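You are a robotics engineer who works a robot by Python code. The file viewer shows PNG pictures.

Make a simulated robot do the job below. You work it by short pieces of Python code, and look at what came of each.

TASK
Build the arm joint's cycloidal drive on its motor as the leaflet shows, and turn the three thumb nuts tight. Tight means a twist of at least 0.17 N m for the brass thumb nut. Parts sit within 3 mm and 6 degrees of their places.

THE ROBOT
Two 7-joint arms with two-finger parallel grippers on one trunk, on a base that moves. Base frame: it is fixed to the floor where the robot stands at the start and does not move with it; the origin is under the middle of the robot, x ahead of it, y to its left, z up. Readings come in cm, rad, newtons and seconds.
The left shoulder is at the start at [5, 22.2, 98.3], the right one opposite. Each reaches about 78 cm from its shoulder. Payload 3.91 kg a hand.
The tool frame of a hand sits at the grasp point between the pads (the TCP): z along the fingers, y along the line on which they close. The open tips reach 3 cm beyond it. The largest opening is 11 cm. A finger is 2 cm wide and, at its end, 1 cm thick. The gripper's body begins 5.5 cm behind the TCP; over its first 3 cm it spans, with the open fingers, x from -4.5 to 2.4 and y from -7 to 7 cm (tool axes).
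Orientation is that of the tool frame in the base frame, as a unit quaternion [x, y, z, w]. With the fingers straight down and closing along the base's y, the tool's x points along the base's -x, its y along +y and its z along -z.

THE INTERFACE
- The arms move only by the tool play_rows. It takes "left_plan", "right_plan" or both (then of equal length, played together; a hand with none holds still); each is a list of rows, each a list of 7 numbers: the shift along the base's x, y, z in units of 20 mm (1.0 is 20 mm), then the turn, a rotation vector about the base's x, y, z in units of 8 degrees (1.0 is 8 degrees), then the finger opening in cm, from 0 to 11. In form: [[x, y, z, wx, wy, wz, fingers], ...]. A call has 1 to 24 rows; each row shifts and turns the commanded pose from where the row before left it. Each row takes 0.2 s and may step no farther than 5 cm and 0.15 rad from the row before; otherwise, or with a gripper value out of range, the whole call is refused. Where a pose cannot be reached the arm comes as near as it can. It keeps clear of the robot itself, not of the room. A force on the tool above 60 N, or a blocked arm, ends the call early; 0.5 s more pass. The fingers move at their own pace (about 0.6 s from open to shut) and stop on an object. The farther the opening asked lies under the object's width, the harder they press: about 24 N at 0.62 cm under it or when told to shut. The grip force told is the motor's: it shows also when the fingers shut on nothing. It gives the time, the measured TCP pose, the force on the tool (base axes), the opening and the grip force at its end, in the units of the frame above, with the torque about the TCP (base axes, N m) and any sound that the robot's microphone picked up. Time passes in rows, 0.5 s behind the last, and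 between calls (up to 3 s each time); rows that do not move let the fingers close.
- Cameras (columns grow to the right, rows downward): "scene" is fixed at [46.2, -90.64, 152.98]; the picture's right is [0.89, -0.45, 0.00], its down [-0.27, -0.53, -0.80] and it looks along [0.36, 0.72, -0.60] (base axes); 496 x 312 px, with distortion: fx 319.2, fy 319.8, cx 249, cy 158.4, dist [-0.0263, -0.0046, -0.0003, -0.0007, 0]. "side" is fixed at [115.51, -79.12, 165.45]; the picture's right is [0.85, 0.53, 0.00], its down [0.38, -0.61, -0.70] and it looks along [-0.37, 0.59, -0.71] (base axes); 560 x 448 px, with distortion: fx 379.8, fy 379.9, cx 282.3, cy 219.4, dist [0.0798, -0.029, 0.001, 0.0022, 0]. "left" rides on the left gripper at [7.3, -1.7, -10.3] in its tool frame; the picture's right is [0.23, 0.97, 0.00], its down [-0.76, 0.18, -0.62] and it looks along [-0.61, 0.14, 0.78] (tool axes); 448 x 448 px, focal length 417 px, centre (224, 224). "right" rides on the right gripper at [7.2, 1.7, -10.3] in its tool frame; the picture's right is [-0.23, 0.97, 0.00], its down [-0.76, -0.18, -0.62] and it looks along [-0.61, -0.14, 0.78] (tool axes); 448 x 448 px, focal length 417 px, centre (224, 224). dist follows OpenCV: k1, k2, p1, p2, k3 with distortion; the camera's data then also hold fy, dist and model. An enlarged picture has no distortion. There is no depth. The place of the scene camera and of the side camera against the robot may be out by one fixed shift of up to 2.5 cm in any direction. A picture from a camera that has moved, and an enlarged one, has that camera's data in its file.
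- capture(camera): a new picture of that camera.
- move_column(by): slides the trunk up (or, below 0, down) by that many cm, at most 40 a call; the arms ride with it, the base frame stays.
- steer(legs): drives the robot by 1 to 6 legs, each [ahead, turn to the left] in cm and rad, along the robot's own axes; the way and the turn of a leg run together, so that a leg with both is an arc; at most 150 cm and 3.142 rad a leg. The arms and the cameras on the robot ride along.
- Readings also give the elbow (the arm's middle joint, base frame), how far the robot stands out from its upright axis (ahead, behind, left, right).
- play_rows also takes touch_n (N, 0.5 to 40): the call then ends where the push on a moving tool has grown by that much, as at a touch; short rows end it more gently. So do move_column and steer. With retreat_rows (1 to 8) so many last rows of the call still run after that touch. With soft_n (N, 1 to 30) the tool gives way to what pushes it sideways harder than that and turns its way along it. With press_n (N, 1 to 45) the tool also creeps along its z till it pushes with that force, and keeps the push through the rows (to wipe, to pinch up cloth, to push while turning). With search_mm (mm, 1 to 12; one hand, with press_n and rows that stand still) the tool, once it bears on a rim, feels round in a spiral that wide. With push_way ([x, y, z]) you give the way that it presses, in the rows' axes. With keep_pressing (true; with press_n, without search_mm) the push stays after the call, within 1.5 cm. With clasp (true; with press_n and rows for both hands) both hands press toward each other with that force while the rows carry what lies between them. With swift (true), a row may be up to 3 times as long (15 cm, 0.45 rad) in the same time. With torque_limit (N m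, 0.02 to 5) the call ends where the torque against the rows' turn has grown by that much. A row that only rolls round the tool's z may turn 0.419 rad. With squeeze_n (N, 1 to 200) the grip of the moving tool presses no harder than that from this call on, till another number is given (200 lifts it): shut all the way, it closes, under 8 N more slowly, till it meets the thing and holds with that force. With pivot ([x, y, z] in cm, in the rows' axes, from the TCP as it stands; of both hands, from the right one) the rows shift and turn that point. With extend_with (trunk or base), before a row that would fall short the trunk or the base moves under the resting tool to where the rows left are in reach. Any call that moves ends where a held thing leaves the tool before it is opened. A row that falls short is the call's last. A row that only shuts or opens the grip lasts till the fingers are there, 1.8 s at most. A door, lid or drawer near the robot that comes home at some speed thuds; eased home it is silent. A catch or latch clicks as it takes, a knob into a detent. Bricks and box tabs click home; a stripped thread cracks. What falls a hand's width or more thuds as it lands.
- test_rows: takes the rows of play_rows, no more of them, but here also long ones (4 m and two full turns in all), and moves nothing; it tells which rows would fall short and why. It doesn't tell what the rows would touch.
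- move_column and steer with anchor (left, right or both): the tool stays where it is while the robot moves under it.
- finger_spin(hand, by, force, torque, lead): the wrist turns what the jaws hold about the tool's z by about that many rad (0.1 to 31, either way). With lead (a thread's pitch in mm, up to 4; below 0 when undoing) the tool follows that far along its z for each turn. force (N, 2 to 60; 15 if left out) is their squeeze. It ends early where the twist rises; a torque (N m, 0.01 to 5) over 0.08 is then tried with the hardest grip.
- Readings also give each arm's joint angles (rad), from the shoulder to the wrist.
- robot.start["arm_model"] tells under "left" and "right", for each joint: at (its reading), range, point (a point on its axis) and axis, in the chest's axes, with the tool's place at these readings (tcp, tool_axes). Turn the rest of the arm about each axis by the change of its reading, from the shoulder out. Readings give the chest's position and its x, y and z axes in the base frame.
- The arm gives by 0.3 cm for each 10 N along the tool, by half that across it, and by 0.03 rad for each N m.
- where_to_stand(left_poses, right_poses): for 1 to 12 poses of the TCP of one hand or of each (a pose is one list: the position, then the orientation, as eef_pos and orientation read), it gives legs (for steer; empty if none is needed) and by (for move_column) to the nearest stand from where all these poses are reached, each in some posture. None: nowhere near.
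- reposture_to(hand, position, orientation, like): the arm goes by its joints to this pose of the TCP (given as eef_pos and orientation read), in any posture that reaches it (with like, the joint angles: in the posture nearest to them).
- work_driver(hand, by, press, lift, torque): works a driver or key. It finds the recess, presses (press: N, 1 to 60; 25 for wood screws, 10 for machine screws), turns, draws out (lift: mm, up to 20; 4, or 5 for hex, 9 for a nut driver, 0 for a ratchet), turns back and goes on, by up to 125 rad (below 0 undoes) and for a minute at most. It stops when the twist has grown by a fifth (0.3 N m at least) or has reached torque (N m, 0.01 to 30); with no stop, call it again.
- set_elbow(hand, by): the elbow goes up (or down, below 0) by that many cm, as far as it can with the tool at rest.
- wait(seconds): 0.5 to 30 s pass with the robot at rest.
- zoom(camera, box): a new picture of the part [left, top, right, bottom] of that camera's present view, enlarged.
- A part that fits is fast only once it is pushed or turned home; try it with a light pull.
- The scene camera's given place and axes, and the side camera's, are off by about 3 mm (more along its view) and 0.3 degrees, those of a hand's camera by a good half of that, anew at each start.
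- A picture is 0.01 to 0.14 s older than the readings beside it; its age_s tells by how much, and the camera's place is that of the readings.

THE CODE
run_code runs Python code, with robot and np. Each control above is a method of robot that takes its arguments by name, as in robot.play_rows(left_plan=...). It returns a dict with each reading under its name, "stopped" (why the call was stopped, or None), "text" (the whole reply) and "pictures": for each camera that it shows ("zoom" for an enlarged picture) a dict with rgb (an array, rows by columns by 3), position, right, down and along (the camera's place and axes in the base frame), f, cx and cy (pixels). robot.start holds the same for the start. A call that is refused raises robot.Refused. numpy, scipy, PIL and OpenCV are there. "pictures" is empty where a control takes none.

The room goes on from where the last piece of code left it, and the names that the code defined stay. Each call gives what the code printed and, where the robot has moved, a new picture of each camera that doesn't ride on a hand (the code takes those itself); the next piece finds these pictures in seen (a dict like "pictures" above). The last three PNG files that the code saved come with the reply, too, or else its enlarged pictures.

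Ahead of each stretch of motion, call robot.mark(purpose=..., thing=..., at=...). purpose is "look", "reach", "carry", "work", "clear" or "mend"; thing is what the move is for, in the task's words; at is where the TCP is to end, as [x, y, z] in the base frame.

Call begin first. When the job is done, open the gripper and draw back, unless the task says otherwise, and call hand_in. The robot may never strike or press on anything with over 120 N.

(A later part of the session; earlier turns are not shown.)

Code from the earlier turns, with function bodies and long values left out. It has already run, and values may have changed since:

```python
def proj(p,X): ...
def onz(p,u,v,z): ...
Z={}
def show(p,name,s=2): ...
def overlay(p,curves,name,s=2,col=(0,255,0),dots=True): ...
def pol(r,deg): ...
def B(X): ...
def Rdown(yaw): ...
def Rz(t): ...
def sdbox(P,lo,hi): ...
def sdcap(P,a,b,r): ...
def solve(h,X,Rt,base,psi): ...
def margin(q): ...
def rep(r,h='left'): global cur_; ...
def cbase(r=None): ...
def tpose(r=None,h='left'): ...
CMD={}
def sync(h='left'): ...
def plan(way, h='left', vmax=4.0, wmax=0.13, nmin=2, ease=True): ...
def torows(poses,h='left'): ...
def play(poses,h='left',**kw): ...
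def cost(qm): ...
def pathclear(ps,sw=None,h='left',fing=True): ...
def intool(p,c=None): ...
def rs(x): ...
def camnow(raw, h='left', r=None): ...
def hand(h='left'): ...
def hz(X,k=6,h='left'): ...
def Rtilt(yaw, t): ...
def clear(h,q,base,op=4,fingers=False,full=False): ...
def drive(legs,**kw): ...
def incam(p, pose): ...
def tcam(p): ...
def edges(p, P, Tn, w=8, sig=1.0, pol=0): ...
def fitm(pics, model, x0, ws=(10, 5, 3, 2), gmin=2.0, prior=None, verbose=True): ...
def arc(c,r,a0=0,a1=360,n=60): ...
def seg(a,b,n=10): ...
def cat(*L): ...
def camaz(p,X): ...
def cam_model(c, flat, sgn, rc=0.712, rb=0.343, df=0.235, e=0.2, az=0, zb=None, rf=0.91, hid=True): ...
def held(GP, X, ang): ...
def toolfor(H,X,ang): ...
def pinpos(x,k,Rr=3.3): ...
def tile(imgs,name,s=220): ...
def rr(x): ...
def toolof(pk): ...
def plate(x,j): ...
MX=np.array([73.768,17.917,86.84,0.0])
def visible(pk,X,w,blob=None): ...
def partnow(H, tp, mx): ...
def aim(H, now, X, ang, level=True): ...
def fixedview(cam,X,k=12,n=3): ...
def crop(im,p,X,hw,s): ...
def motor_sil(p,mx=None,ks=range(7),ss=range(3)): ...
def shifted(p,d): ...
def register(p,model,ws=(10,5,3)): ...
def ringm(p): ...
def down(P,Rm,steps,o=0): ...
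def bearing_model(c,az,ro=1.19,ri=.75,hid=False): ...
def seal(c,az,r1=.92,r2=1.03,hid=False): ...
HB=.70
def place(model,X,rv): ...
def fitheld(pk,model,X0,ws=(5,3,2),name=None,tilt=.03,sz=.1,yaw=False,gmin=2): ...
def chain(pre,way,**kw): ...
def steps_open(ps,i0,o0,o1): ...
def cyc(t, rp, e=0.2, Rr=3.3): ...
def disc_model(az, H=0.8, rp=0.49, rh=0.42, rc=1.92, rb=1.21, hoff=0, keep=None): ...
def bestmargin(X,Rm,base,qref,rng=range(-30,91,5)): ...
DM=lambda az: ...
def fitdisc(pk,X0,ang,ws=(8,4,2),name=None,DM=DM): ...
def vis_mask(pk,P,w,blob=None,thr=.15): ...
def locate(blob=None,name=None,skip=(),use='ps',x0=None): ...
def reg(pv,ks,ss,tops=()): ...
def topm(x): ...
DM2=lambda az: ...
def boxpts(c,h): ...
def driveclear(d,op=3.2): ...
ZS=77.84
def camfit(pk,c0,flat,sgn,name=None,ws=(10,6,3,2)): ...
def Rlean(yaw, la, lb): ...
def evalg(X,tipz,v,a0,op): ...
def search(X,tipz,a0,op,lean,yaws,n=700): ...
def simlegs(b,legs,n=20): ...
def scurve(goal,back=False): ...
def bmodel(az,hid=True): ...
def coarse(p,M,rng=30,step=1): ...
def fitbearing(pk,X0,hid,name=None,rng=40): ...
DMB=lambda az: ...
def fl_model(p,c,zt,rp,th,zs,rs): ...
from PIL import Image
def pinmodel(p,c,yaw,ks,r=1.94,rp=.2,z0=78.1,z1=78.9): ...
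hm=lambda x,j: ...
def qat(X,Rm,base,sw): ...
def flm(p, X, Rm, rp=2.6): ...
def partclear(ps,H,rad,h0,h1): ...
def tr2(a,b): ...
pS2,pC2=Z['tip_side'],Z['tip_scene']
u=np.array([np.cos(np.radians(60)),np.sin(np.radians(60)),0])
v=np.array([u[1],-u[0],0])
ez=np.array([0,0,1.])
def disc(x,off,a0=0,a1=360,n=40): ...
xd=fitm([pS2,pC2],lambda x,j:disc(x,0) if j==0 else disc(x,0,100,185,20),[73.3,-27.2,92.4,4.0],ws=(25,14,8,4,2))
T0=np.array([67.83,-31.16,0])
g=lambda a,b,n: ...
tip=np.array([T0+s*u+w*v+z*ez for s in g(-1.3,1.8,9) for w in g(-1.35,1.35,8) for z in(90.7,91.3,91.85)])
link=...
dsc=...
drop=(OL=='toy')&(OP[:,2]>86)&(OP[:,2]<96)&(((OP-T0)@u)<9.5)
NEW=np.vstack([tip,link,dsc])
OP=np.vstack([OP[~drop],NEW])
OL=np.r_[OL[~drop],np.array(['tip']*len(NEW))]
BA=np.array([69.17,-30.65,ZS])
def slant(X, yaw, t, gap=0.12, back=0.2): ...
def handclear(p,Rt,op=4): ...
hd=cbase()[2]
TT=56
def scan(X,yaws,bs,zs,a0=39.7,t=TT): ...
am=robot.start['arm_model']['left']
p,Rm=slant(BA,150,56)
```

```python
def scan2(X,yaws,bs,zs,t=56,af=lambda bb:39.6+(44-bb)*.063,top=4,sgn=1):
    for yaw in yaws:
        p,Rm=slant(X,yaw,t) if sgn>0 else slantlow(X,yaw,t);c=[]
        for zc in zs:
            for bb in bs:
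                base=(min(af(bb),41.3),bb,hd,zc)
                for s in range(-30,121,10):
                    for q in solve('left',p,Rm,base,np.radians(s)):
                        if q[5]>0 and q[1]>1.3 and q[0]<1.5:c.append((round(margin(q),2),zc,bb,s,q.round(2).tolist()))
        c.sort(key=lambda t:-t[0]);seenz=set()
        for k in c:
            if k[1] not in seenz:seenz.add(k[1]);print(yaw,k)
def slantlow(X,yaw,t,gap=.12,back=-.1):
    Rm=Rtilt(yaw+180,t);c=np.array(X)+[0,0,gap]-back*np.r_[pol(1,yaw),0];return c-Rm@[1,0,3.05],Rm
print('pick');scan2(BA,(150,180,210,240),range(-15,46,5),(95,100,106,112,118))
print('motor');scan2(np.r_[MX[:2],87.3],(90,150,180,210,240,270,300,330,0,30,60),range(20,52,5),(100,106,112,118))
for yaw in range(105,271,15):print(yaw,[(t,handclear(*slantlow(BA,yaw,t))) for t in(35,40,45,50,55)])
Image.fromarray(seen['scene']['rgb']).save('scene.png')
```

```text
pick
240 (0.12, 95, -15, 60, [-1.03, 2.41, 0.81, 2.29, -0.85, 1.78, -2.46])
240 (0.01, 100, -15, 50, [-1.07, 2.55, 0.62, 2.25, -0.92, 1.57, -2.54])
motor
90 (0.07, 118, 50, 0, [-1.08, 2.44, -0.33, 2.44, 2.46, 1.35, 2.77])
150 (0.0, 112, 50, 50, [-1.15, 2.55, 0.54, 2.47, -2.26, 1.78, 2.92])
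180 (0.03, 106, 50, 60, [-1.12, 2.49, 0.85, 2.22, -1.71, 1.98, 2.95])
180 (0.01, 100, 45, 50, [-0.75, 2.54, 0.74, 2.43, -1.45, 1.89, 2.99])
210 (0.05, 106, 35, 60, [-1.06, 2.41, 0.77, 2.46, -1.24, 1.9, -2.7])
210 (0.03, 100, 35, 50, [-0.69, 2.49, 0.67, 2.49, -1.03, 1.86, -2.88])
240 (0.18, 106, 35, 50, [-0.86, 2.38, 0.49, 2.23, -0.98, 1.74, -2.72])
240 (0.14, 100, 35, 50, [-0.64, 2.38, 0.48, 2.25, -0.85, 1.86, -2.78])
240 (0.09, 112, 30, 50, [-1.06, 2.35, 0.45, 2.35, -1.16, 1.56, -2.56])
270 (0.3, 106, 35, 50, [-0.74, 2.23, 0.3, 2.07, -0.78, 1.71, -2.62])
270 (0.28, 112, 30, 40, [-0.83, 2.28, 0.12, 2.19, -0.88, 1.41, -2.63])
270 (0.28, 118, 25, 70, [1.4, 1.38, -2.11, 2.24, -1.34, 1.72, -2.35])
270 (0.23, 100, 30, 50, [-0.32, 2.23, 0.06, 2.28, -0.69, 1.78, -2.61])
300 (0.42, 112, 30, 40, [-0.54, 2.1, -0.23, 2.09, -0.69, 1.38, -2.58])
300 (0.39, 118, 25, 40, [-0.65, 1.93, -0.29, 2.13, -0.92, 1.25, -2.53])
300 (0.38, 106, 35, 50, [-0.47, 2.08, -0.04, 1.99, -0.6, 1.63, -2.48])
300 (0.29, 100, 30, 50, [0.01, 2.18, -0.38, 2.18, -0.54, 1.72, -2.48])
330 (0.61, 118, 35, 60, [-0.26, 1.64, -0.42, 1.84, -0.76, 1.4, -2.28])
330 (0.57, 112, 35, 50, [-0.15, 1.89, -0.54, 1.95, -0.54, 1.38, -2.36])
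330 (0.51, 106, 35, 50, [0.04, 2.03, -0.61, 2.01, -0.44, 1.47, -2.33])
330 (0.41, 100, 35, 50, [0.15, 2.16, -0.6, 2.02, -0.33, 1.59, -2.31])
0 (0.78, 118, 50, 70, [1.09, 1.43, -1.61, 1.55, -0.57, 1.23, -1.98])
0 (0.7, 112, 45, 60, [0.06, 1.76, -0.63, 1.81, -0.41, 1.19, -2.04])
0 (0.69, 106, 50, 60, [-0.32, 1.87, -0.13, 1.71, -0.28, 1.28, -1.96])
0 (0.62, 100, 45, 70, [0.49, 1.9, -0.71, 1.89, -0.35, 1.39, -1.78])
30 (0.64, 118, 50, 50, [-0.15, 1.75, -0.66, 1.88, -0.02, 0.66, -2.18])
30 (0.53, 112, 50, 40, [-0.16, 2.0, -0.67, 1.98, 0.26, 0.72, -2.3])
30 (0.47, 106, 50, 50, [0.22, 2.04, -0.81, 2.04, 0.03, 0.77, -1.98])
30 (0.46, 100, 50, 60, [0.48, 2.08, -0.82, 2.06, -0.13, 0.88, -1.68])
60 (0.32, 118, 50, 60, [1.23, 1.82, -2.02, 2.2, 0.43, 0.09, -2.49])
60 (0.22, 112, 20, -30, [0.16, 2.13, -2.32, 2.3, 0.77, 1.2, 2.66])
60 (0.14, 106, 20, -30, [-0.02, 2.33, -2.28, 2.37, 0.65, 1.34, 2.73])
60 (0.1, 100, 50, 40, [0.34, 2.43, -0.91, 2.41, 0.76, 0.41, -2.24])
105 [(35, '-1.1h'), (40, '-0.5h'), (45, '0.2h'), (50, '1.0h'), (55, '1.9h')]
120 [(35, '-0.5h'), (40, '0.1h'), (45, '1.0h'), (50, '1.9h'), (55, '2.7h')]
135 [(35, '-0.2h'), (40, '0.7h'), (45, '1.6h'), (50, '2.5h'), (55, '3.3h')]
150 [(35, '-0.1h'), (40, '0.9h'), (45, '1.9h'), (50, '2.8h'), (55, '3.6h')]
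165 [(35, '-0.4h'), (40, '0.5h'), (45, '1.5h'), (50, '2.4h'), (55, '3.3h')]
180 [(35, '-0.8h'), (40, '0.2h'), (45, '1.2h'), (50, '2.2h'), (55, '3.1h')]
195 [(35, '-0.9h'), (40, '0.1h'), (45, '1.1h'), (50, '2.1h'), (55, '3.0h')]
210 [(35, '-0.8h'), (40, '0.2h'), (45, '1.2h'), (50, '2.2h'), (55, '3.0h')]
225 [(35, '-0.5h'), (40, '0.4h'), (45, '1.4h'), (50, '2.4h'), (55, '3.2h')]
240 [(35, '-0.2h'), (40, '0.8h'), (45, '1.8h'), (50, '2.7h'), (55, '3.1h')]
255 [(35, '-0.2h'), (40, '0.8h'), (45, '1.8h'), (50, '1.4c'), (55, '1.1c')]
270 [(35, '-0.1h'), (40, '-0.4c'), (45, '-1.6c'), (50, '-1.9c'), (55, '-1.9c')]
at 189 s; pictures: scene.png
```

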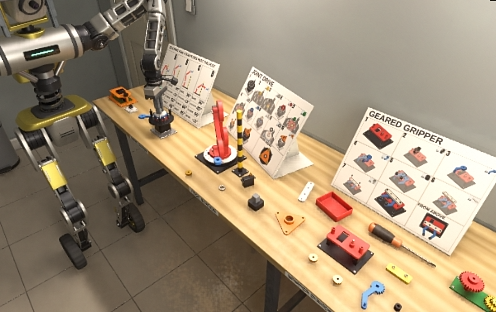

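```python
def scan3(X,yaws,aa,bs,zs,t,fn,hd_=-90,n=1):
    for yaw in yaws:
        p,Rm=fn(X,yaw,t)
        for a0 in aa:
          for zc in zs:
            c=[]
            for bb in bs:
                base=(a0,bb,np.radians(hd_),zc)
                for s in range(0,101,10):
                    for q in solve('left',p,Rm,base,np.radians(s)):
                        if q[5]>0 and q[1]>1.3 and q[0]<1.5:c.append((round(margin(q),2),bb,s,q,base))
            c.sort(key=lambda t:-t[0])
            for k in c[:n]:
                if k[0]>.1:print(yaw,'a',a0,'z',zc,'m',k[0],'b',k[1],'sw',k[2],k[3].round(2),clear('left',k[3],k[4],4,True,True))
print('pick low');scan3(BA,(150,210,225,240,252),(24,30),range(-40,21,5),(94,100,106,112),47,slantlow)
print('pick high');scan3(BA,(225,240),(24,30),range(-40,21,5),(94,100,106),58,slant)
print('motor low');scan3(np.r_[MX[:2],87.3],(240,270,300,330),(24,30),range(15,52,5),(100,106,112),47,slantlow)
Image.fromarray(seen['scene']['rgb']).save('scene.png')
```

```text
{'hand:tip': 1.6, 'fing:servo': 2.9, 'neck:tip': 3.7, 'fore:tip': 7.6}
225 a 24 z 94 m 0.25 b -10 sw 50 [-0.26  2.2  -0.06  2.24 -1.37  1.75 -0.13] {'hand:tip': 1.8, 'fing:servo': 2.9, 'upper:toy': 3.6, 'fore0:toy': 4.1}
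225 a 24 z 100 m 0.31 b -5 sw 50 [-0.71  2.17  0.22  2.03 -1.44  1.7  -0.09] {'hand:tip': 1.8, 'fing:servo': 2.9, 'neck:tip': 4.1, 'upper:toy': 4.9}
225 a 24 z 106 m 0.35 b -10 sw 40 [-0.8   2.21  0.05  2.14 -1.54  1.45  0.06] {'hand:tip': 1.8, 'fing:servo': 2.9, 'neck:tip': 4.1, 'fore:tip': 7.8}
225 a 24 z 112 m 0.21 b -20 sw 40 [-0.92  1.95 -0.1   2.31 -1.92  1.45  0.29] {'hand:tip': 1.8, 'fing:servo': 2.9, 'neck:tip': 4.1, 'fore:tip': 7.7}
225 a 30 z 94 m 0.23 b -5 sw 50 [-0.61  2.31  0.35  2.12 -1.21  1.78  0.  ] {'upper:toy': 1.3, 'hand:tip': 1.8, 'fore0:toy': 2.2, 'fing:servo': 2.9}
225 a 30 z 100 m 0.28 b -5 sw 50 [-0.84  2.28  0.39  2.09 -1.32  1.69  0.08] {'hand:tip': 1.8, 'fing:servo': 2.9, 'upper:toy': 3.9, 'neck:tip': 4.1}
225 a 30 z 106 m 0.21 b -10 sw 40 [-0.94  2.36  0.22  2.21 -1.41  1.42  0.23] {'hand:tip': 1.8, 'fing:servo': 2.9, 'neck:tip': 4.1, 'fore:tip': 7.9}
225 a 30 z 112 m 0.13 b -20 sw 70 [ 1.2   1.37 -2.06  2.38 -1.98  1.84  0.4 ] {'upper:post': -0.2, 'fore0:post': 0.1, 'hand:tip': 1.8, 'fing:servo': 2.9}
240 a 24 z 94 m 0.25 b -15 sw 50 [-0.04  2.18 -0.32  2.27 -1.28  1.76 -0.02] {'hand:tip': 2.1, 'fing:servo': 3.0, 'upper:toy': 3.5, 'fore0:toy': 4.0}
240 a 24 z 100 m 0.32 b -10 sw 40 [-0.54  2.25 -0.07  2.07 -1.26  1.55 -0.  ] {'hand:tip': 2.1, 'fing:servo': 3.0, 'neck:tip': 4.4, 'cam:block': 5.3}
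240 a 24 z 106 m 0.35 b -15 sw 40 [-0.64  2.12 -0.15  2.16 -1.46  1.44  0.15] {'hand:tip': 2.1, 'fing:servo': 3.0, 'neck:tip': 4.4, 'cam:block': 5.3}
240 a 24 z 112 m 0.33 b -20 sw 50 [-0.76  1.79 -0.13  2.19 -1.78  1.55  0.26] {'hand:tip': 2.1, 'fing:servo': 3.0, 'neck:tip': 4.4, 'cam:block': 5.3}
240 a 30 z 94 m 0.25 b -10 sw 50 [-0.44  2.24  0.15  2.18 -1.09  1.76  0.15] {'upper:toy': 1.3, 'fore0:post': 1.8, 'hand:tip': 2.1, 'fing:servo': 3.0}
240 a 30 z 100 m 0.35 b -10 sw 50 [-0.69  2.19  0.22  2.16 -1.22  1.65  0.23] {'hand:tip': 2.1, 'fore0:post': 3.0, 'fing:servo': 3.0, 'upper:post': 3.4}
240 a 30 z 106 m 0.25 b -15 sw 40 [-0.82  2.24  0.06  2.26 -1.35  1.38  0.34] {'hand:tip': 2.1, 'fing:servo': 3.0, 'neck:tip': 4.4, 'cam:block': 5.3}
240 a 30 z 112 m 0.22 b -15 sw 70 [ 1.38  1.31 -2.08  2.14 -1.7   1.79  0.4 ] {'fore0:post': -0.7, 'upper:post': -0.2, 'hand:tip': 2.1, 'fing:servo': 3.0}
252 a 24 z 94 m 0.27 b -15 sw 40 [-0.13  2.3  -0.37  2.16 -1.1   1.63 -0.01] {'hand:tip': 2.1, 'cam:block': 2.5, 'fing:servo': 2.7, 'neck:tip': 4.4}
252 a 24 z 100 m 0.38 b -15 sw 40 [-0.33  2.19 -0.32  2.13 -1.21  1.53  0.08] {'hand:tip': 2.1, 'cam:block': 2.5, 'fing:servo': 2.7, 'neck:tip': 4.4}
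252 a 24 z 106 m 0.45 b -15 sw 40 [-0.61  2.09 -0.18  2.06 -1.32  1.45  0.16] {'hand:tip': 2.1, 'cam:block': 2.5, 'fing:servo': 2.7, 'neck:tip': 4.4}
252 a 24 z 112 m 0.42 b -20 sw 50 [-0.63  1.78 -0.23  2.09 -1.63  1.52  0.27] {'hand:tip': 2.1, 'cam:block': 2.5, 'fing:servo': 2.7, 'neck:tip': 4.4}
252 a 30 z 94 m 0.24 b -15 sw 50 [-0.2   2.19 -0.13  2.28 -1.04  1.72  0.25] {'fore0:post': 0.9, 'upper:toy': 1.5, 'hand:tip': 2.1, 'cam:block': 2.5}
252 a 30 z 100 m 0.35 b -10 sw 50 [-0.66  2.16  0.17  2.07 -1.12  1.66  0.28] {'fore0:post': 1.9, 'hand:tip': 2.1, 'cam:block': 2.5, 'fing:servo': 2.7}
252 a 30 z 106 m 0.34 b -15 sw 40 [-0.77  2.19  0.01  2.18 -1.23  1.38  0.34] {'hand:tip': 2.1, 'cam:block': 2.5, 'fing:servo': 2.7, 'neck:tip': 4.4}
252 a 30 z 112 m 0.24 b -20 sw 70 [ 0.86  1.49 -1.59  2.21 -1.7   1.77  0.48] {'fore0:post': -1.5, 'upper:post': -0.3, 'hand:tip': 2.1, 'fore:post': 2.3}
pick high
225 a 24 z 106 m 0.16 b -20 sw 20 [-0.92  2.39 -0.17  2.36 -1.6   1.29 -2.8 ] {'cam:tip': 2.1, 'fing:servo': 2.9, 'hand:block': 4.3, 'neck:tip': 6.2}
225 a 30 z 100 m 0.14 b -15 sw 40 [-0.81  2.38  0.17  2.38 -1.31  1.59 -2.83] {'cam:tip': 2.1, 'fing:servo': 2.9, 'hand:block': 4.3, 'neck:tip': 6.2}
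240 a 24 z 106 m 0.17 b -25 sw 10 [-0.86  2.39 -0.37  2.34 -1.48  1.11 -2.81] {'cam:tip': 2.6, 'hand:block': 2.8, 'fing:servo': 3.0, 'neck:block': 5.8}
240 a 30 z 94 m 0.14 b -15 sw 50 [-0.5   2.2   0.12  2.3  -1.1   1.85 -2.86] {'upper:post': 0.6, 'fore0:post': 1.1, 'cam:tip': 2.6, 'hand:block': 2.8}
240 a 30 z 100 m 0.21 b -15 sw 50 [-0.8   2.16  0.22  2.25 -1.23  1.75 -2.79] {'cam:tip': 2.6, 'hand:block': 2.8, 'upper:post': 2.9, 'fing:servo': 3.0}
240 a 30 z 106 m 0.17 b -20 sw 30 [-0.98  2.36  0.02  2.31 -1.31  1.33 -2.71] {'cam:tip': 2.6, 'hand:block': 2.8, 'fing:servo': 3.0, 'neck:block': 5.8}
motor low
240 a 24 z 100 m 0.23 b 40 sw 40 [-0.23  2.33 -0.21  1.94 -1.19  1.72 -0.3 ] {'fing:P': 13.0, 'hand:P': 17.2, 'cam:toy': 17.6, 'neck:P': 22.0}
240 a 24 z 106 m 0.33 b 35 sw 40 [-0.19  2.24 -0.4   2.11 -1.33  1.58 -0.17] {'fing:P': 13.0, 'hand:P': 17.2, 'cam:toy': 17.6, 'neck:P': 22.0}
240 a 24 z 112 m 0.44 b 35 sw 40 [-0.41  2.13 -0.31  2.06 -1.43  1.51 -0.06] {'fing:P': 13.0, 'hand:P': 17.2, 'cam:toy': 17.6, 'neck:P': 22.0}
240 a 30 z 100 m 0.18 b 35 sw 40 [-0.1   2.39 -0.24  2.24 -1.1   1.68 -0.1 ] {'fing:P': 13.0, 'hand:P': 17.2, 'cam:toy': 17.6, 'neck:P': 22.0}
240 a 30 z 106 m 0.27 b 35 sw 40 [-0.3   2.29 -0.22  2.24 -1.21  1.57  0.02] {'fing:P': 13.0, 'hand:P': 17.2, 'cam:toy': 17.6, 'neck:P': 21.7}
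240 a 30 z 112 m 0.35 b 40 sw 50 [-0.75  2.11  0.18  2.02 -1.34  1.66  0.09] {'fing:P': 13.0, 'hand:P': 17.2, 'cam:toy': 17.6, 'neck:P': 21.7}
270 a 24 z 100 m 0.25 b 30 sw 40 [ 0.12  2.32 -0.68  1.97 -1.03  1.75 -0.11] {'fing:P': 12.5, 'hand:P': 13.6, 'cam:toy': 14.2, 'neck:P': 17.9}
270 a 24 z 106 m 0.37 b 30 sw 40 [ 0.02  2.19 -0.69  1.97 -1.11  1.63 -0.03] {'fing:P': 12.5, 'hand:P': 13.6, 'cam:toy': 14.2, 'neck:P': 17.9}
270 a 24 z 112 m 0.47 b 30 sw 40 [-0.12  2.05 -0.66  1.93 -1.2   1.54  0.04] {'fing:P': 12.5, 'hand:P': 13.6, 'cam:toy': 14.2, 'neck:P': 17.9}
270 a 30 z 100 m 0.24 b 35 sw 40 [-0.1   2.33 -0.37  1.99 -0.86  1.74  0.08] {'fing:P': 12.5, 'hand:P': 13.4, 'cam:toy': 14.2, 'neck:P': 17.7}
270 a 30 z 106 m 0.34 b 35 sw 40 [-0.26  2.22 -0.34  1.99 -0.95  1.62  0.14] {'fing:P': 12.5, 'hand:P': 13.4, 'cam:toy': 14.2, 'neck:P': 17.3}
270 a 30 z 112 m 0.44 b 35 sw 40 [-0.48  2.12 -0.25  1.95 -1.04  1.51  0.2 ] {'fing:P': 12.5, 'hand:P': 13.4, 'cam:toy': 14.2, 'neck:P': 17.3}
300 a 24 z 100 m 0.23 b 35 sw 30 [-0.15  2.3  -0.64  1.6  -0.63  1.77  0.03] {'cam:P': 8.2, 'hand:P': 10.8, 'wrist:P': 12.1, 'neck:P': 12.7}
300 a 24 z 106 m 0.36 b 35 sw 30 [-0.26  2.2  -0.6   1.6  -0.67  1.65  0.07] {'cam:P': 8.2, 'hand:P': 10.8, 'wrist:P': 12.1, 'neck:P': 12.7}
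300 a 24 z 112 m 0.48 b 30 sw 30 [-0.17  2.08 -0.79  1.69 -0.8   1.49  0.08] {'cam:P': 8.2, 'hand:P': 10.8, 'wrist:P': 12.1, 'neck:P': 12.7}
300 a 30 z 100 m 0.25 b 35 sw 40 [-0.    2.27 -0.57  1.82 -0.63  1.76  0.29] {'cam:P': 8.2, 'hand:P': 10.8, 'wrist:P': 11.9, 'neck:P': 12.7}
300 a 30 z 106 m 0.38 b 35 sw 40 [-0.11  2.16 -0.56  1.83 -0.71  1.63  0.32] {'cam:P': 8.2, 'hand:P': 10.8, 'wrist:P': 11.9, 'neck:P': 12.7}
300 a 30 z 112 m 0.52 b 30 sw 40 [ 0.02  2.05 -0.82  1.92 -0.87  1.48  0.33] {'cam:P': 8.2, 'hand:P': 10.8, 'wrist:P': 11.9, 'neck:P': 12.7}
330 a 24 z 100 m 0.26 b 30 sw 30 [ 0.16  2.3  -1.06  1.6  -0.45  1.75  0.24] {'cam:P': 3.3, 'wrist:P': 6.9, 'neck:P': 7.9, 'hand:P': 9.0}
330 a 24 z 106 m 0.39 b 30 sw 30 [ 0.14  2.18 -1.09  1.6  -0.49  1.62  0.25] {'cam:P': 3.3, 'wrist:P': 6.9, 'neck:P': 7.9, 'fore:P': 8.7}
330 a 24 z 112 m 0.49 b 30 sw 30 [ 0.1   2.03 -1.1   1.56 -0.54  1.52  0.26] {'cam:P': 3.3, 'wrist:P': 6.9, 'neck:P': 7.9, 'fore:P': 8.4}
330 a 30 z 100 m 0.3 b 35 sw 40 [ 0.2   2.27 -0.86  1.76 -0.42  1.69  0.53] {'cam:P': 3.3, 'wrist:P': 6.6, 'neck:P': 7.9, 'fore:P': 8.1}
330 a 30 z 106 m 0.42 b 35 sw 40 [ 0.16  2.14 -0.9   1.76 -0.49  1.56  0.52] {'cam:P': 3.3, 'wrist:P': 6.6, 'neck:P': 7.9, 'fore:P': 7.9}
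330 a 30 z 112 m 0.56 b 35 sw 40 [ 0.09  2.   -0.91  1.72 -0.57  1.45  0.52] {'cam:P': 3.3, 'wrist:P': 6.6, 'fore:P': 7.7, 'neck:P': 7.9}
at 189 s; pictures: scene.png
```

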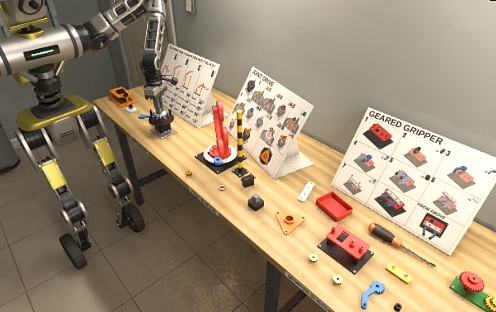

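```python
def bm(X,Rm,base):
    m=bestmargin(np.array(X,float),Rm,base,None,range(0,81,10));return '%.2f/%d'%(m[0],m[1]) if m else '-'
H90=np.radians(-90)
for a0,zc in((27,108),(27,104),(29,107),(25,108)):
    print('lane',a0,zc)
    print(' bearing',[(bb,bm(*slantlow(BA,240,47),(a0,bb,H90,zc))) for bb in(-8,-12,-16,-20)])
    print(' motor slant',[(bb,bm(*slantlow(np.r_[MX[:2],87.3],285,47),(a0,bb,H90,zc))) for bb in(28,32,36,40)])
    for nm,X in(('motor',(*MX[:2],92)),('motorhi',(*MX[:2],100)),('cover',(75.2,-57.1,81.5)),('nut1',(64.85,-16,81)),('nut2',(69.4,-71.6,81))):
        print(' ',nm,[(d,bm(X,Rdown(124),(a0,X[1]+d,H90,zc))) for d in(12,18,24,30,36)])
Image.fromarray(seen['scene']['rgb']).save('scene.png')
```

```text
lane 27 108
 bearing [(-8, '0.16/30'), (-12, '0.24/40'), (-16, '0.30/40'), (-20, '0.18/20')]
 motor slant [(28, '0.41/40'), (32, '0.40/40'), (36, '0.36/40'), (40, '0.32/40')]
  motor [(12, '0.09/80'), (18, '0.23/70'), (24, '0.35/60'), (30, '0.52/70'), (36, '0.66/70')]
  motorhi [(12, '0.03/80'), (18, '0.27/80'), (24, '0.42/80'), (30, '0.49/70'), (36, '0.52/70')]
  cover [(12, '0.23/30'), (18, '0.31/30'), (24, '0.43/40'), (30, '0.59/50'), (36, '0.65/60')]
  nut1 [(12, '-'), (18, '-0.00/10'), (24, '0.15/30'), (30, '0.33/40'), (36, '0.46/50')]
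  nut2 [(12, '0.03/10'), (18, '0.13/10'), (24, '0.26/30'), (30, '0.43/50'), (36, '0.53/50')]
lane 27 104
 bearing [(-8, '0.29/40'), (-12, '0.37/50'), (-16, '0.23/40'), (-20, '0.11/20')]
 motor slant [(28, '0.31/40'), (32, '0.32/40'), (36, '0.29/40'), (40, '0.25/30')]
  motor [(12, '0.06/80'), (18, '0.25/80'), (24, '0.38/70'), (30, '0.54/70'), (36, '0.59/70')]
  motorhi [(12, '0.01/80'), (18, '0.24/80'), (24, '0.35/80'), (30, '0.44/70'), (36, '0.44/70')]
  cover [(12, '0.16/60'), (18, '0.28/50'), (24, '0.40/50'), (30, '0.56/60'), (36, '0.76/70')]
  nut1 [(12, '-'), (18, '-'), (24, '0.11/30'), (30, '0.30/40'), (36, '0.51/60')]
  nut2 [(12, '-0.01/20'), (18, '0.09/30'), (24, '0.23/40'), (30, '0.40/50'), (36, '0.61/60')]
lane 29 107
 bearing [(-8, '0.17/40'), (-12, '0.25/40'), (-16, '0.25/40'), (-20, '0.13/20')]
 motor slant [(28, '0.37/40'), (32, '0.40/40'), (36, '0.37/40'), (40, '0.33/40')]
  motor [(12, '0.07/80'), (18, '0.16/60'), (24, '0.30/60'), (30, '0.47/60'), (36, '0.65/70')]
  motorhi [(12, '0.01/80'), (18, '0.25/80'), (24, '0.38/80'), (30, '0.48/70'), (36, '0.51/70')]
  cover [(12, '0.15/20'), (18, '0.23/30'), (24, '0.36/40'), (30, '0.52/50'), (36, '0.68/60')]
  nut1 [(12, '-'), (18, '-'), (24, '0.09/30'), (30, '0.28/40'), (36, '0.43/50')]
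  nut2 [(12, '-'), (18, '0.06/10'), (24, '0.20/30'), (30, '0.38/40'), (36, '0.52/60')]
lane 25 108
 bearing [(-8, '0.20/30'), (-12, '0.28/40'), (-16, '0.33/40'), (-20, '0.22/20')]
 motor slant [(28, '0.40/40'), (32, '0.37/40'), (36, '0.35/30'), (40, '0.34/30')]
  motor [(12, '0.11/80'), (18, '0.30/80'), (24, '0.42/70'), (30, '0.58/70'), (36, '0.66/70')]
  motorhi [(12, '0.05/80'), (18, '0.27/80'), (24, '0.42/80'), (30, '0.50/70'), (36, '0.51/70')]
  cover [(12, '0.27/40'), (18, '0.38/40'), (24, '0.50/50'), (30, '0.65/60'), (36, '0.66/60')]
  nut1 [(12, '-'), (18, '0.05/10'), (24, '0.20/30'), (30, '0.37/40'), (36, '0.50/50')]
  nut2 [(12, '0.10/10'), (18, '0.19/20'), (24, '0.32/30'), (30, '0.49/50'), (36, '0.56/60')]
at 189 s; pictures: scene.png
```

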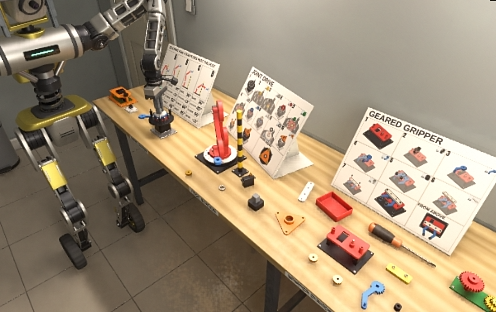

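```python
ST=(27,-12,H90,106)
Gb,Rb_=slantlow(BA,240,47);print(Gb)
def swtab(X,Rm,base,op=4,sws=(20,30,40,50,60,70)):
    o=[]
    for s in sws:
        q=qat(X,Rm,base,s)
        o.append('%d:%.2f/%.1f%s'%(s,margin(q),*clear('left',q,base,op,True)) if q is not None else '%d:-'%s)
    print(np.round(X,1),' '.join(o))
for X in [Gb,Gb-5*Rb_[:,2],Gb-9*Rb_[:,2],(64,-42,92),(64,-42,97),(66,-42,97),(68,-42,99)]:swtab(np.array(X,float),Rb_,ST)
legs,tr=scurve((27,-12,-90))
print(np.degrees(tr[:,2]).min())
Image.fromarray(seen['scene']['rgb']).save('scene.png')
```

```text
[ 68.346 -32.078  80.771]
[ 68.3 -32.1  80.8] 20:0.05/2.1hand:tip 30:0.20/2.1hand:tip 40:0.34/2.1hand:tip 50:0.31/2.1hand:tip 60:0.21/1.3fore0:post 70:-
[ 66.5 -35.2  84.2] 20:- 30:0.11/3.5fing:servo 40:0.25/3.5fing:servo 50:0.33/3.5fing:servo 60:0.22/3.5fing:servo 70:0.02/0.4upper:post
[ 65.1 -37.8  86.9] 20:- 30:0.04/5.4fing:servo 40:0.18/5.4fing:servo 50:0.32/5.4fing:servo 60:0.18/5.4fing:servo 70:0.03/2.4upper:post
[ 64. -42.  92.] 20:- 30:- 40:0.10/7.1fing:tip 50:0.19/7.1fing:tip 60:0.06/7.1fing:tip 70:-
[ 64. -42.  97.] 20:- 30:- 40:0.08/8.1fing:tip 50:0.10/8.1fing:tip 60:- 70:-
[ 66. -42.  97.] 20:- 30:- 40:0.11/7.2fing:tip 50:0.09/7.2fing:tip 60:- 70:-
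[ 68. -42.  99.] 20:- 30:- 40:0.11/7.8fing:tip 50:0.05/7.8fing:tip 60:- 70:-
[[29.102 -0.536]
 [29.102  0.474]] hip max a 57.6
-117.17385006742302
at 189 s; pictures: scene.png
```

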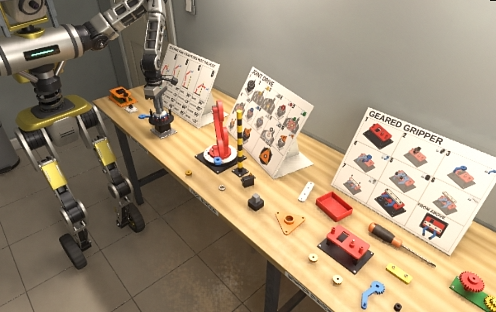

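```python
def rebase(X,Rm,bfrom,bto):
    Rr=Rz(bto[2]-bfrom[2]);return Rr@(np.array(X,float)-[bfrom[0],bfrom[1],bfrom[3]])+[bto[0],bto[1],bto[3]],Rr@Rm
def trclear(tr,q,op=4,zc=None):
    zc=zc or cbase()[3];return min((*clear('left',q,(b[0],b[1],b[2],zc),op,True),b[:2].round(0).tolist()) for b in tr)
XT,RTv=rebase((64.5,-40,91),Rtilt(60,40),ST,cbase());print(XT)
swtab(XT,RTv,cbase())
print(trclear(tr,qat(XT,RTv,cbase(),50)))
p,Rc,o=CMD['left']
pre=[(p,Rc,2.6),(p,Rc,2.6)]
ps=chain(pre,[(p+[0,0,4.0],Rc,2.6),(p+[.3,.8,7.5],Rtilt(110,8),2.6),(XT,RTv,2.6)],vmax=3,wmax=.14)
ps=steps_open(ps,7,2.6,4.0);print(len(ps));pathclear(ps,(40,50,60))
print(robot.test_rows(left_plan=torows(ps))['text'])
print([np.round(a[0],1).tolist() for a in ps])
Image.fromarray(seen['scene']['rgb']).save('scene.png')
```

```text
[ 78.826  18.521 102.9  ]
[ 78.8  18.5 102.9] 20:- 30:0.01/14.2fing:P 40:0.15/14.2fing:P 50:0.29/14.2fing:P 60:0.20/14.2fing:P 70:0.06/14.2fing:P
(7.403937122502195, 'fing:toy', [38.0, 25.0])
15
{40: (13.4, 'fing:P', 0.14), 50: (13.4, 'fing:P', 0.14), 60: (13.4, 'fing:P', 0.14)}
every row is in reach
[[73.5, 17.8, 90.8], [73.5, 17.8, 90.8], [73.5, 17.8, 92.0], [73.5, 17.8, 94.2], [73.5, 18.0, 96.2], [73.7, 18.5, 97.7], [73.9, 18.6, 98.7], [74.2, 18.6, 99.6], [74.7, 18.6, 100.5], [75.2, 18.6, 101.3], [75.9, 18.6, 101.9], [76.7, 18.6, 102.4], [77.6, 18.5, 102.7], [78.4, 18.5, 102.9], [78.8, 18.5, 102.9]]
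at 189 s; pictures: scene, side, scene.png
```

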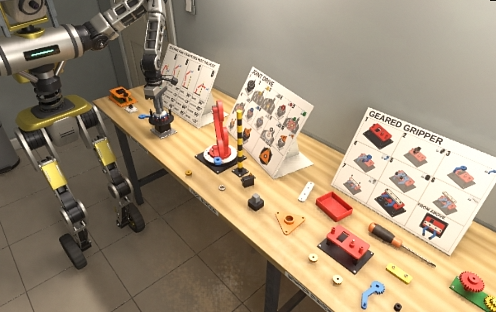

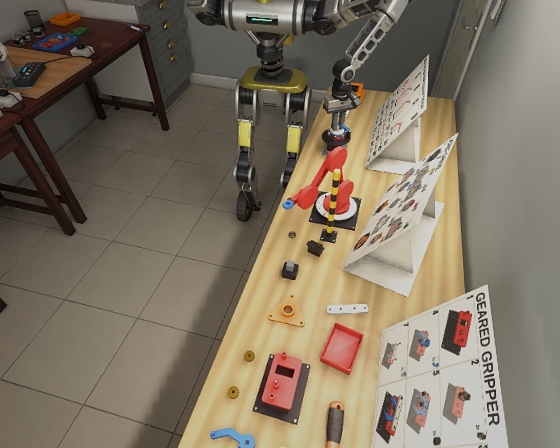

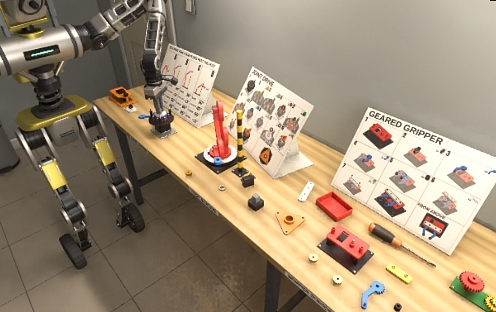

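```python
p,Rc,o=CMD['left']
robot.mark(purpose='clear',thing='white output flange',at=[float(v) for v in B(p+[0,0,4.5])])
ps=chain([(p,Rc,3.2),(p,Rc,3.2)],[(p+[0,0,4.5],Rc,3.2)],vmax=2.5)
r=play(ps)
Hid=(np.zeros(3),np.eye(3))
tq=tpose();Hf=held(tq,np.r_[MX[:2]+[-.15,-.03],87.2],0)
mx,tp=locate((Hf,2.65,-.5,0.05),'loc.png')
pk=tcam(hz(B(np.r_[mx[:2],87.6]),2.5));Z['fl5']=pk
xF=fitm([pk],lambda x,j:fl_model(pk,x[:2],x[2],2.6,.455,x[2]+2.124,.727),[*mx[:2],87.2],ws=(10,6,3,2))
print('flange rel',(xF-mx[:3]+[0,0,MX[2]]).round(3))
overlay(pk,[fl_model(pk,xF[:2],xF[2],2.6,.455,xF[2]+2.124,.727)[0]],'a.png')
```

```text
t 191.3 stop None | tcp [73.62 18.02 95.22] yaw 124.0 z [ 0.005 -0.004 -1.   ] F [-0.2, -0.3, 0.4] M [0.01, -0.01, 0.0] w 3.25 0.1
   q [-0.323  2.213 -0.124  2.375 -1.436  0.806  1.347] sw 46 base [39.67 44.17] -86.4 chest [ 39.61  44.04 117.9 ] [44.5, 29.3, 53.7, 33.9]
    ["left joints allow a turn about the tool's z of: [4.363, -1.745]"]
rim [73.669 17.927 86.747 -0.   ] 86 motor [73.664 17.899 86.854  0.085] ['p0', 'p2', 'p3', 'p4', 'p5', 'p6', 's0', 's1', 's2'] [0.3 0.1 0.1 1.7 1.2 0.  0.5 0.4 0.8]
fit [73.63  17.912 87.131] n 92 med 0.46
flange rel [-0.034  0.013 87.117]
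at 191 s; pictures: scene, side, loc.png, a.png
```

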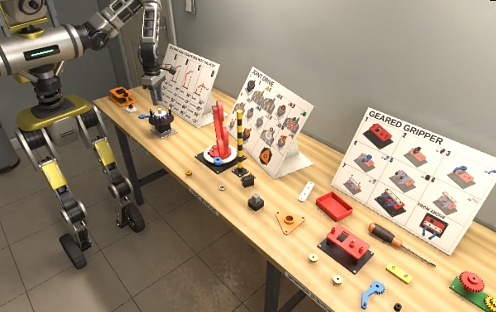

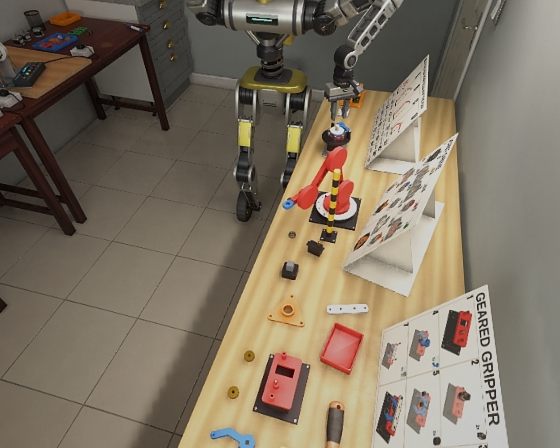

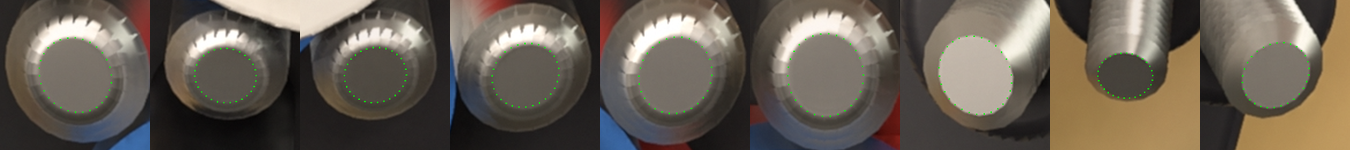

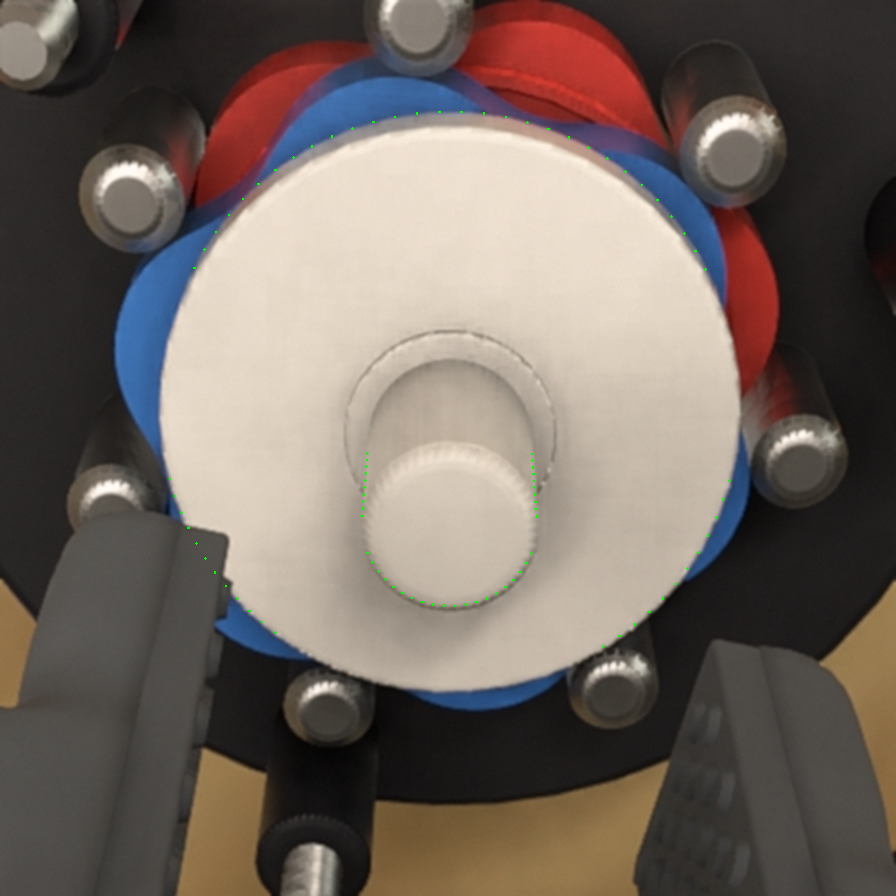

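```python
FL=np.array([-0.03,0.01,87.14])
robot.mark(purpose='reach',thing='third bearing',at=[float(v) for v in B(Gb)])
p,Rc,o=CMD['left']
ps=plan([(p+[.5,.4,3.0],Rtilt(110,8),4),(XT,RTv,4)],vmax=3,wmax=.14);ps=steps_open(ps,1,3.2,4.0);print(len(ps))
t=robot.test_rows(left_plan=torows(ps));print(t['text'])
r=play(ps)
legs,tr=scurve((27,-12,-90));c=trclear(tr,np.array(cur_['left_joint angles']));print(c)
if c[0]>4 and not r['stopped']:r=drive(legs)
```

```text
11
every row is in reach
t 194.0 stop None | tcp [ 79.01  18.65 102.86] yaw 63.7 z [ 0.282  0.574 -0.769] F [0.4, 0.2, 0.3] M [-0.05, -0.03, 0.02] w 4.06 0.1
   q [-0.592  2.307  0.251  2.012 -1.077  1.632  0.075] sw 47 base [39.67 44.17] -86.4 chest [ 39.6   44.04 117.89] [44.5, 29.3, 51.3, 34.0]
    ["left joints allow a turn about the tool's z of: [3.142, -2.967]"]
[[29.102 -0.537]
 [29.102  0.475]] hip max a 57.6
(7.262651503242079, 'fing:toy', [38.0, 25.0])
t 197.9 stop None | tcp [ 65.09 -39.5  102.85] yaw 60.4 z [ 0.314  0.56  -0.767] F [0.3, 0.1, 0.2] M [0.01, 0.0, -0.03] w 4.06 0.1
   q [-0.592  2.309  0.25   2.011 -1.075  1.635  0.075] sw 47 base [ 27.15 -11.74] -89.4 chest [ 27.16 -11.94 117.92] [44.5, 29.3, 51.3, 33.9]
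at 198 s; pictures: scene, side
```

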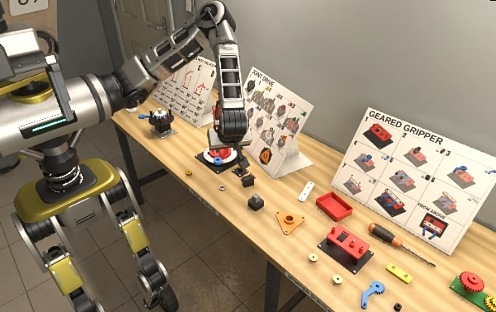

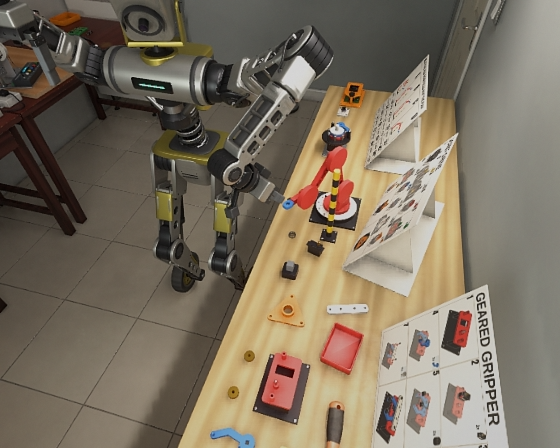

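```python
b=cbase();q=np.array(cur_['left_joint angles'])
c=min(clear('left',q,(b[0],b[1],b[2],z),4,True) for z in np.linspace(b[3],106,8));print(c)
if c[0]>3:
    r=rep(robot.move_column(by=-12));sync()
    ps=plan([(Gb-5*Rb_[:,2],Rb_,4)],vmax=2.5);pathclear(ps,(40,50,55));print(robot.test_rows(left_plan=torows(ps))['text'])
    r=play(ps)
    pk=tcam(hz(B(BA+[0,0,.4]),4));Z['bA1']=pk;show(pk,'a.png',2);show(tcam(hand()),'b.png',2)
    pv=fixedview('side',BA+[-2,-3,5],k=6,n=2);show(pv,'c.png',2)
```

```text
(4.648151615928942, 'fing:tip')
t 199.9 stop None | tcp [ 65.03 -39.51  91.06] yaw 60.6 z [ 0.316  0.559 -0.767] F [-0.4, 0.0, -0.5] M [-0.03, -0.01, -0.01] w 4.06 0.0
   q [-0.588  2.311  0.25   2.011 -1.075  1.635  0.075] sw 47 base [ 27.15 -11.79] -89.4 chest [ 27.33 -11.94 106.02] [44.5, 29.3, 51.3, 33.8]
{40: (3.5, 'fing:servo', 0.16), 50: (3.5, 'fing:servo', 0.3), 55: (3.5, 'fing:servo', 0.27)}
every row is in reach
t 201.6 stop None | tcp [ 66.55 -35.23  83.99] yaw 60.0 z [ 0.359  0.636 -0.683] F [-0.7, 0.4, 0.9] M [0.0, 0.01, -0.03] w 4.06 0.0
   q [-0.789  2.3    0.169  2.068 -1.201  1.508  0.159] sw 41 base [ 27.15 -11.79] -89.4 chest [ 27.35 -11.93 106.02] [44.5, 29.3, 51.6, 33.9]
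    ["left joints allow a turn about the tool's z of: [3.142, -2.967]"]
at 202 s; pictures: scene, side, a.png, b.png, c.png
```

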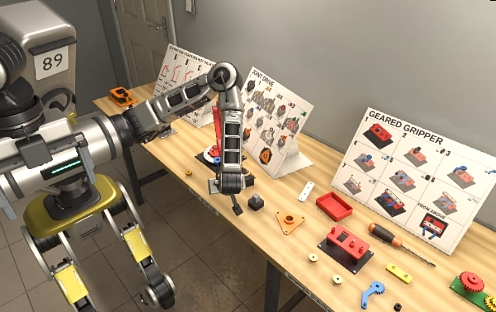

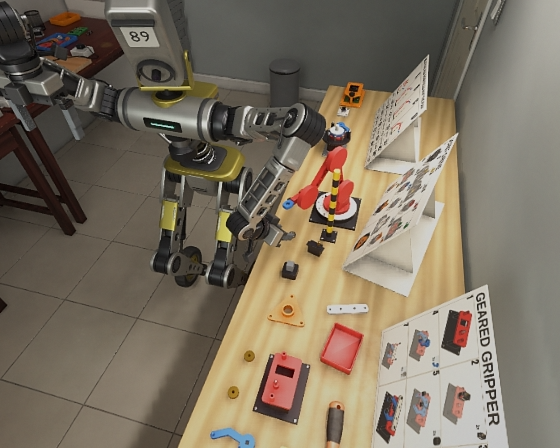

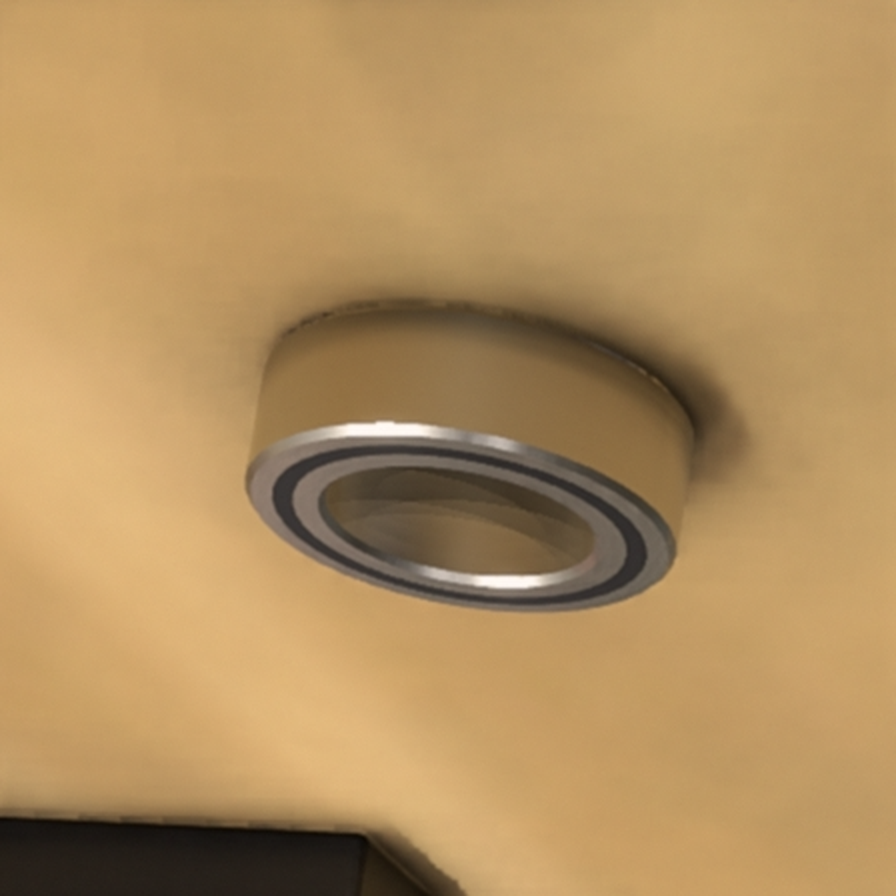

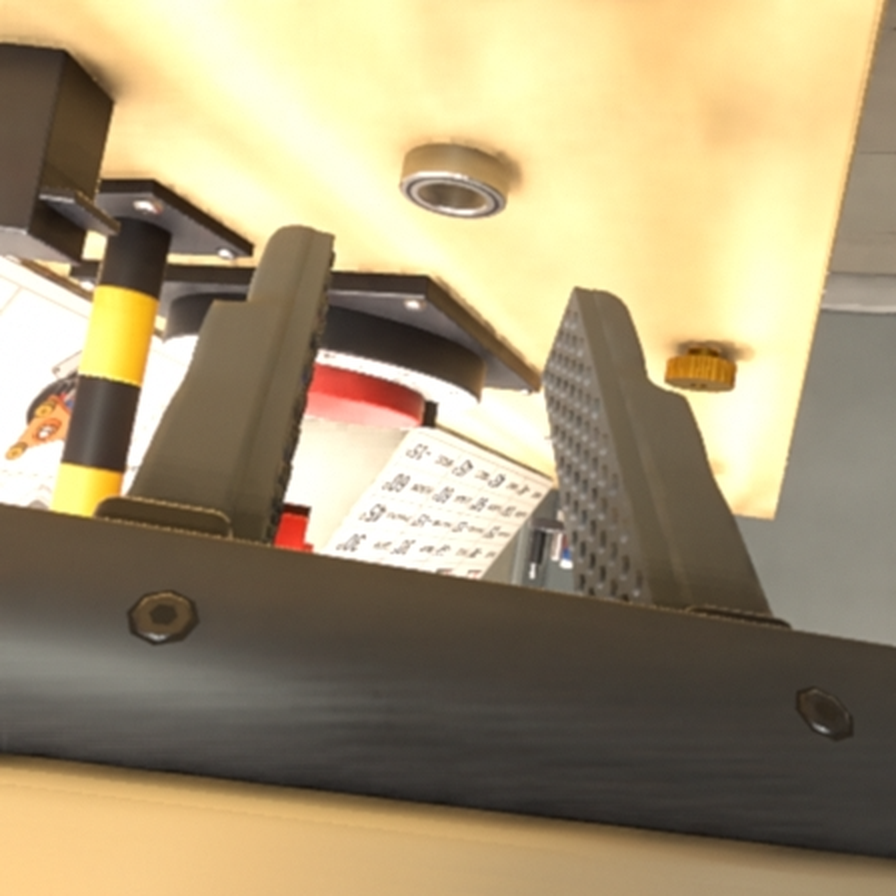

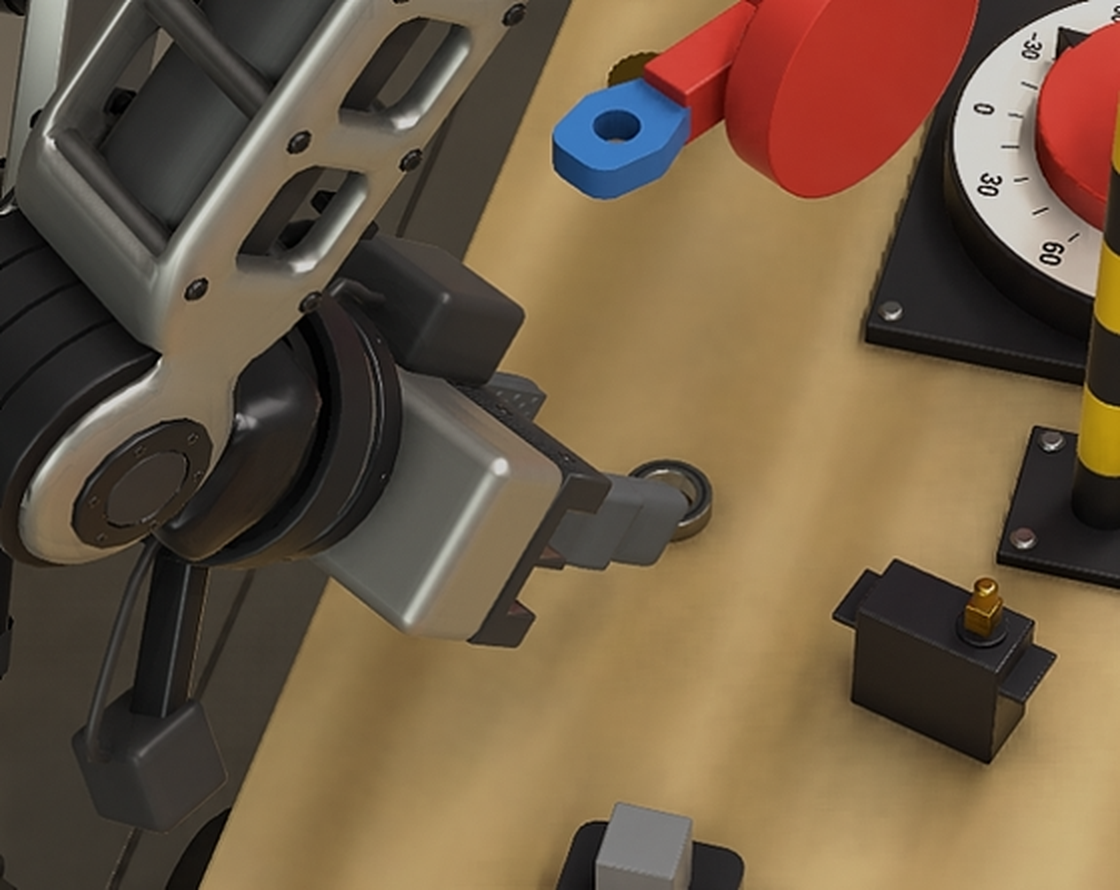

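```python
def bm2(az,hid=False):
    top=(0,0,HB);L=[arc(top,r_,0,360,60) for r_ in(.937,1.044)]+[arc((0,0,HB-.04),1.199,az+100,az+260,30)]
    for sg in(-1,1):L.append(seg(np.r_[pol(1.199,az+sg*86),.1],np.r_[pol(1.199,az+sg*86),.6],6))
    return cat(*L)
pk=tcam(hz(B(BA+[0,0,.4]),6));Z['bA2']=pk
M=bm2(camaz(pk,BA));d=coarse(pk,place(M,BA,[0,0,0]),40);X1=onz(pk,*(proj(pk,BA)+d),BA[2]);print(X1)
xa=fitheld(pk,M,X1,ws=(5,3,2,1.5),name='a.png',tilt=.002,sz=1.0)
xa2=fitheld(pk,M,X1,ws=(5,3,2,1.5),tilt=.002,sz=.001)
tq=toolof(pk);print(tq[0],CMD['left'][0])
pn=tcam(hz(B([64.85,-16.05,78.6]),10));Z['nutside']=pn;show(pn,'b.png',2)
bx=lambda lo,hi:np.array([[(lo[0],hi[0])[i],(lo[1],hi[1])[j],(lo[2],hi[2])[k]] for i in(0,1) for j in(0,1) for k in(0,1)])@tq[1].T+tq[0]
overlay(pv,[bx((-4.6,-1.8,-10.5),(0,1.8,-6.0)),bx((-2.5,-5.2,-10.5),(2.5,5.2,-5.5)),tip[::2]],'c.png')
```

```text
[ 69.17  -30.282  77.84 ]
fit [ 69.153 -30.371  77.874  -0.001  -0.      0.   ] n 166 med 0.32
fit [ 69.187 -30.293  77.84    0.001  -0.001   0.   ] n 166 med 0.34
[ 66.577 -35.164  83.977] [ 66.517 -35.245  84.181]
at 202 s; pictures: a.png, b.png, c.png
```

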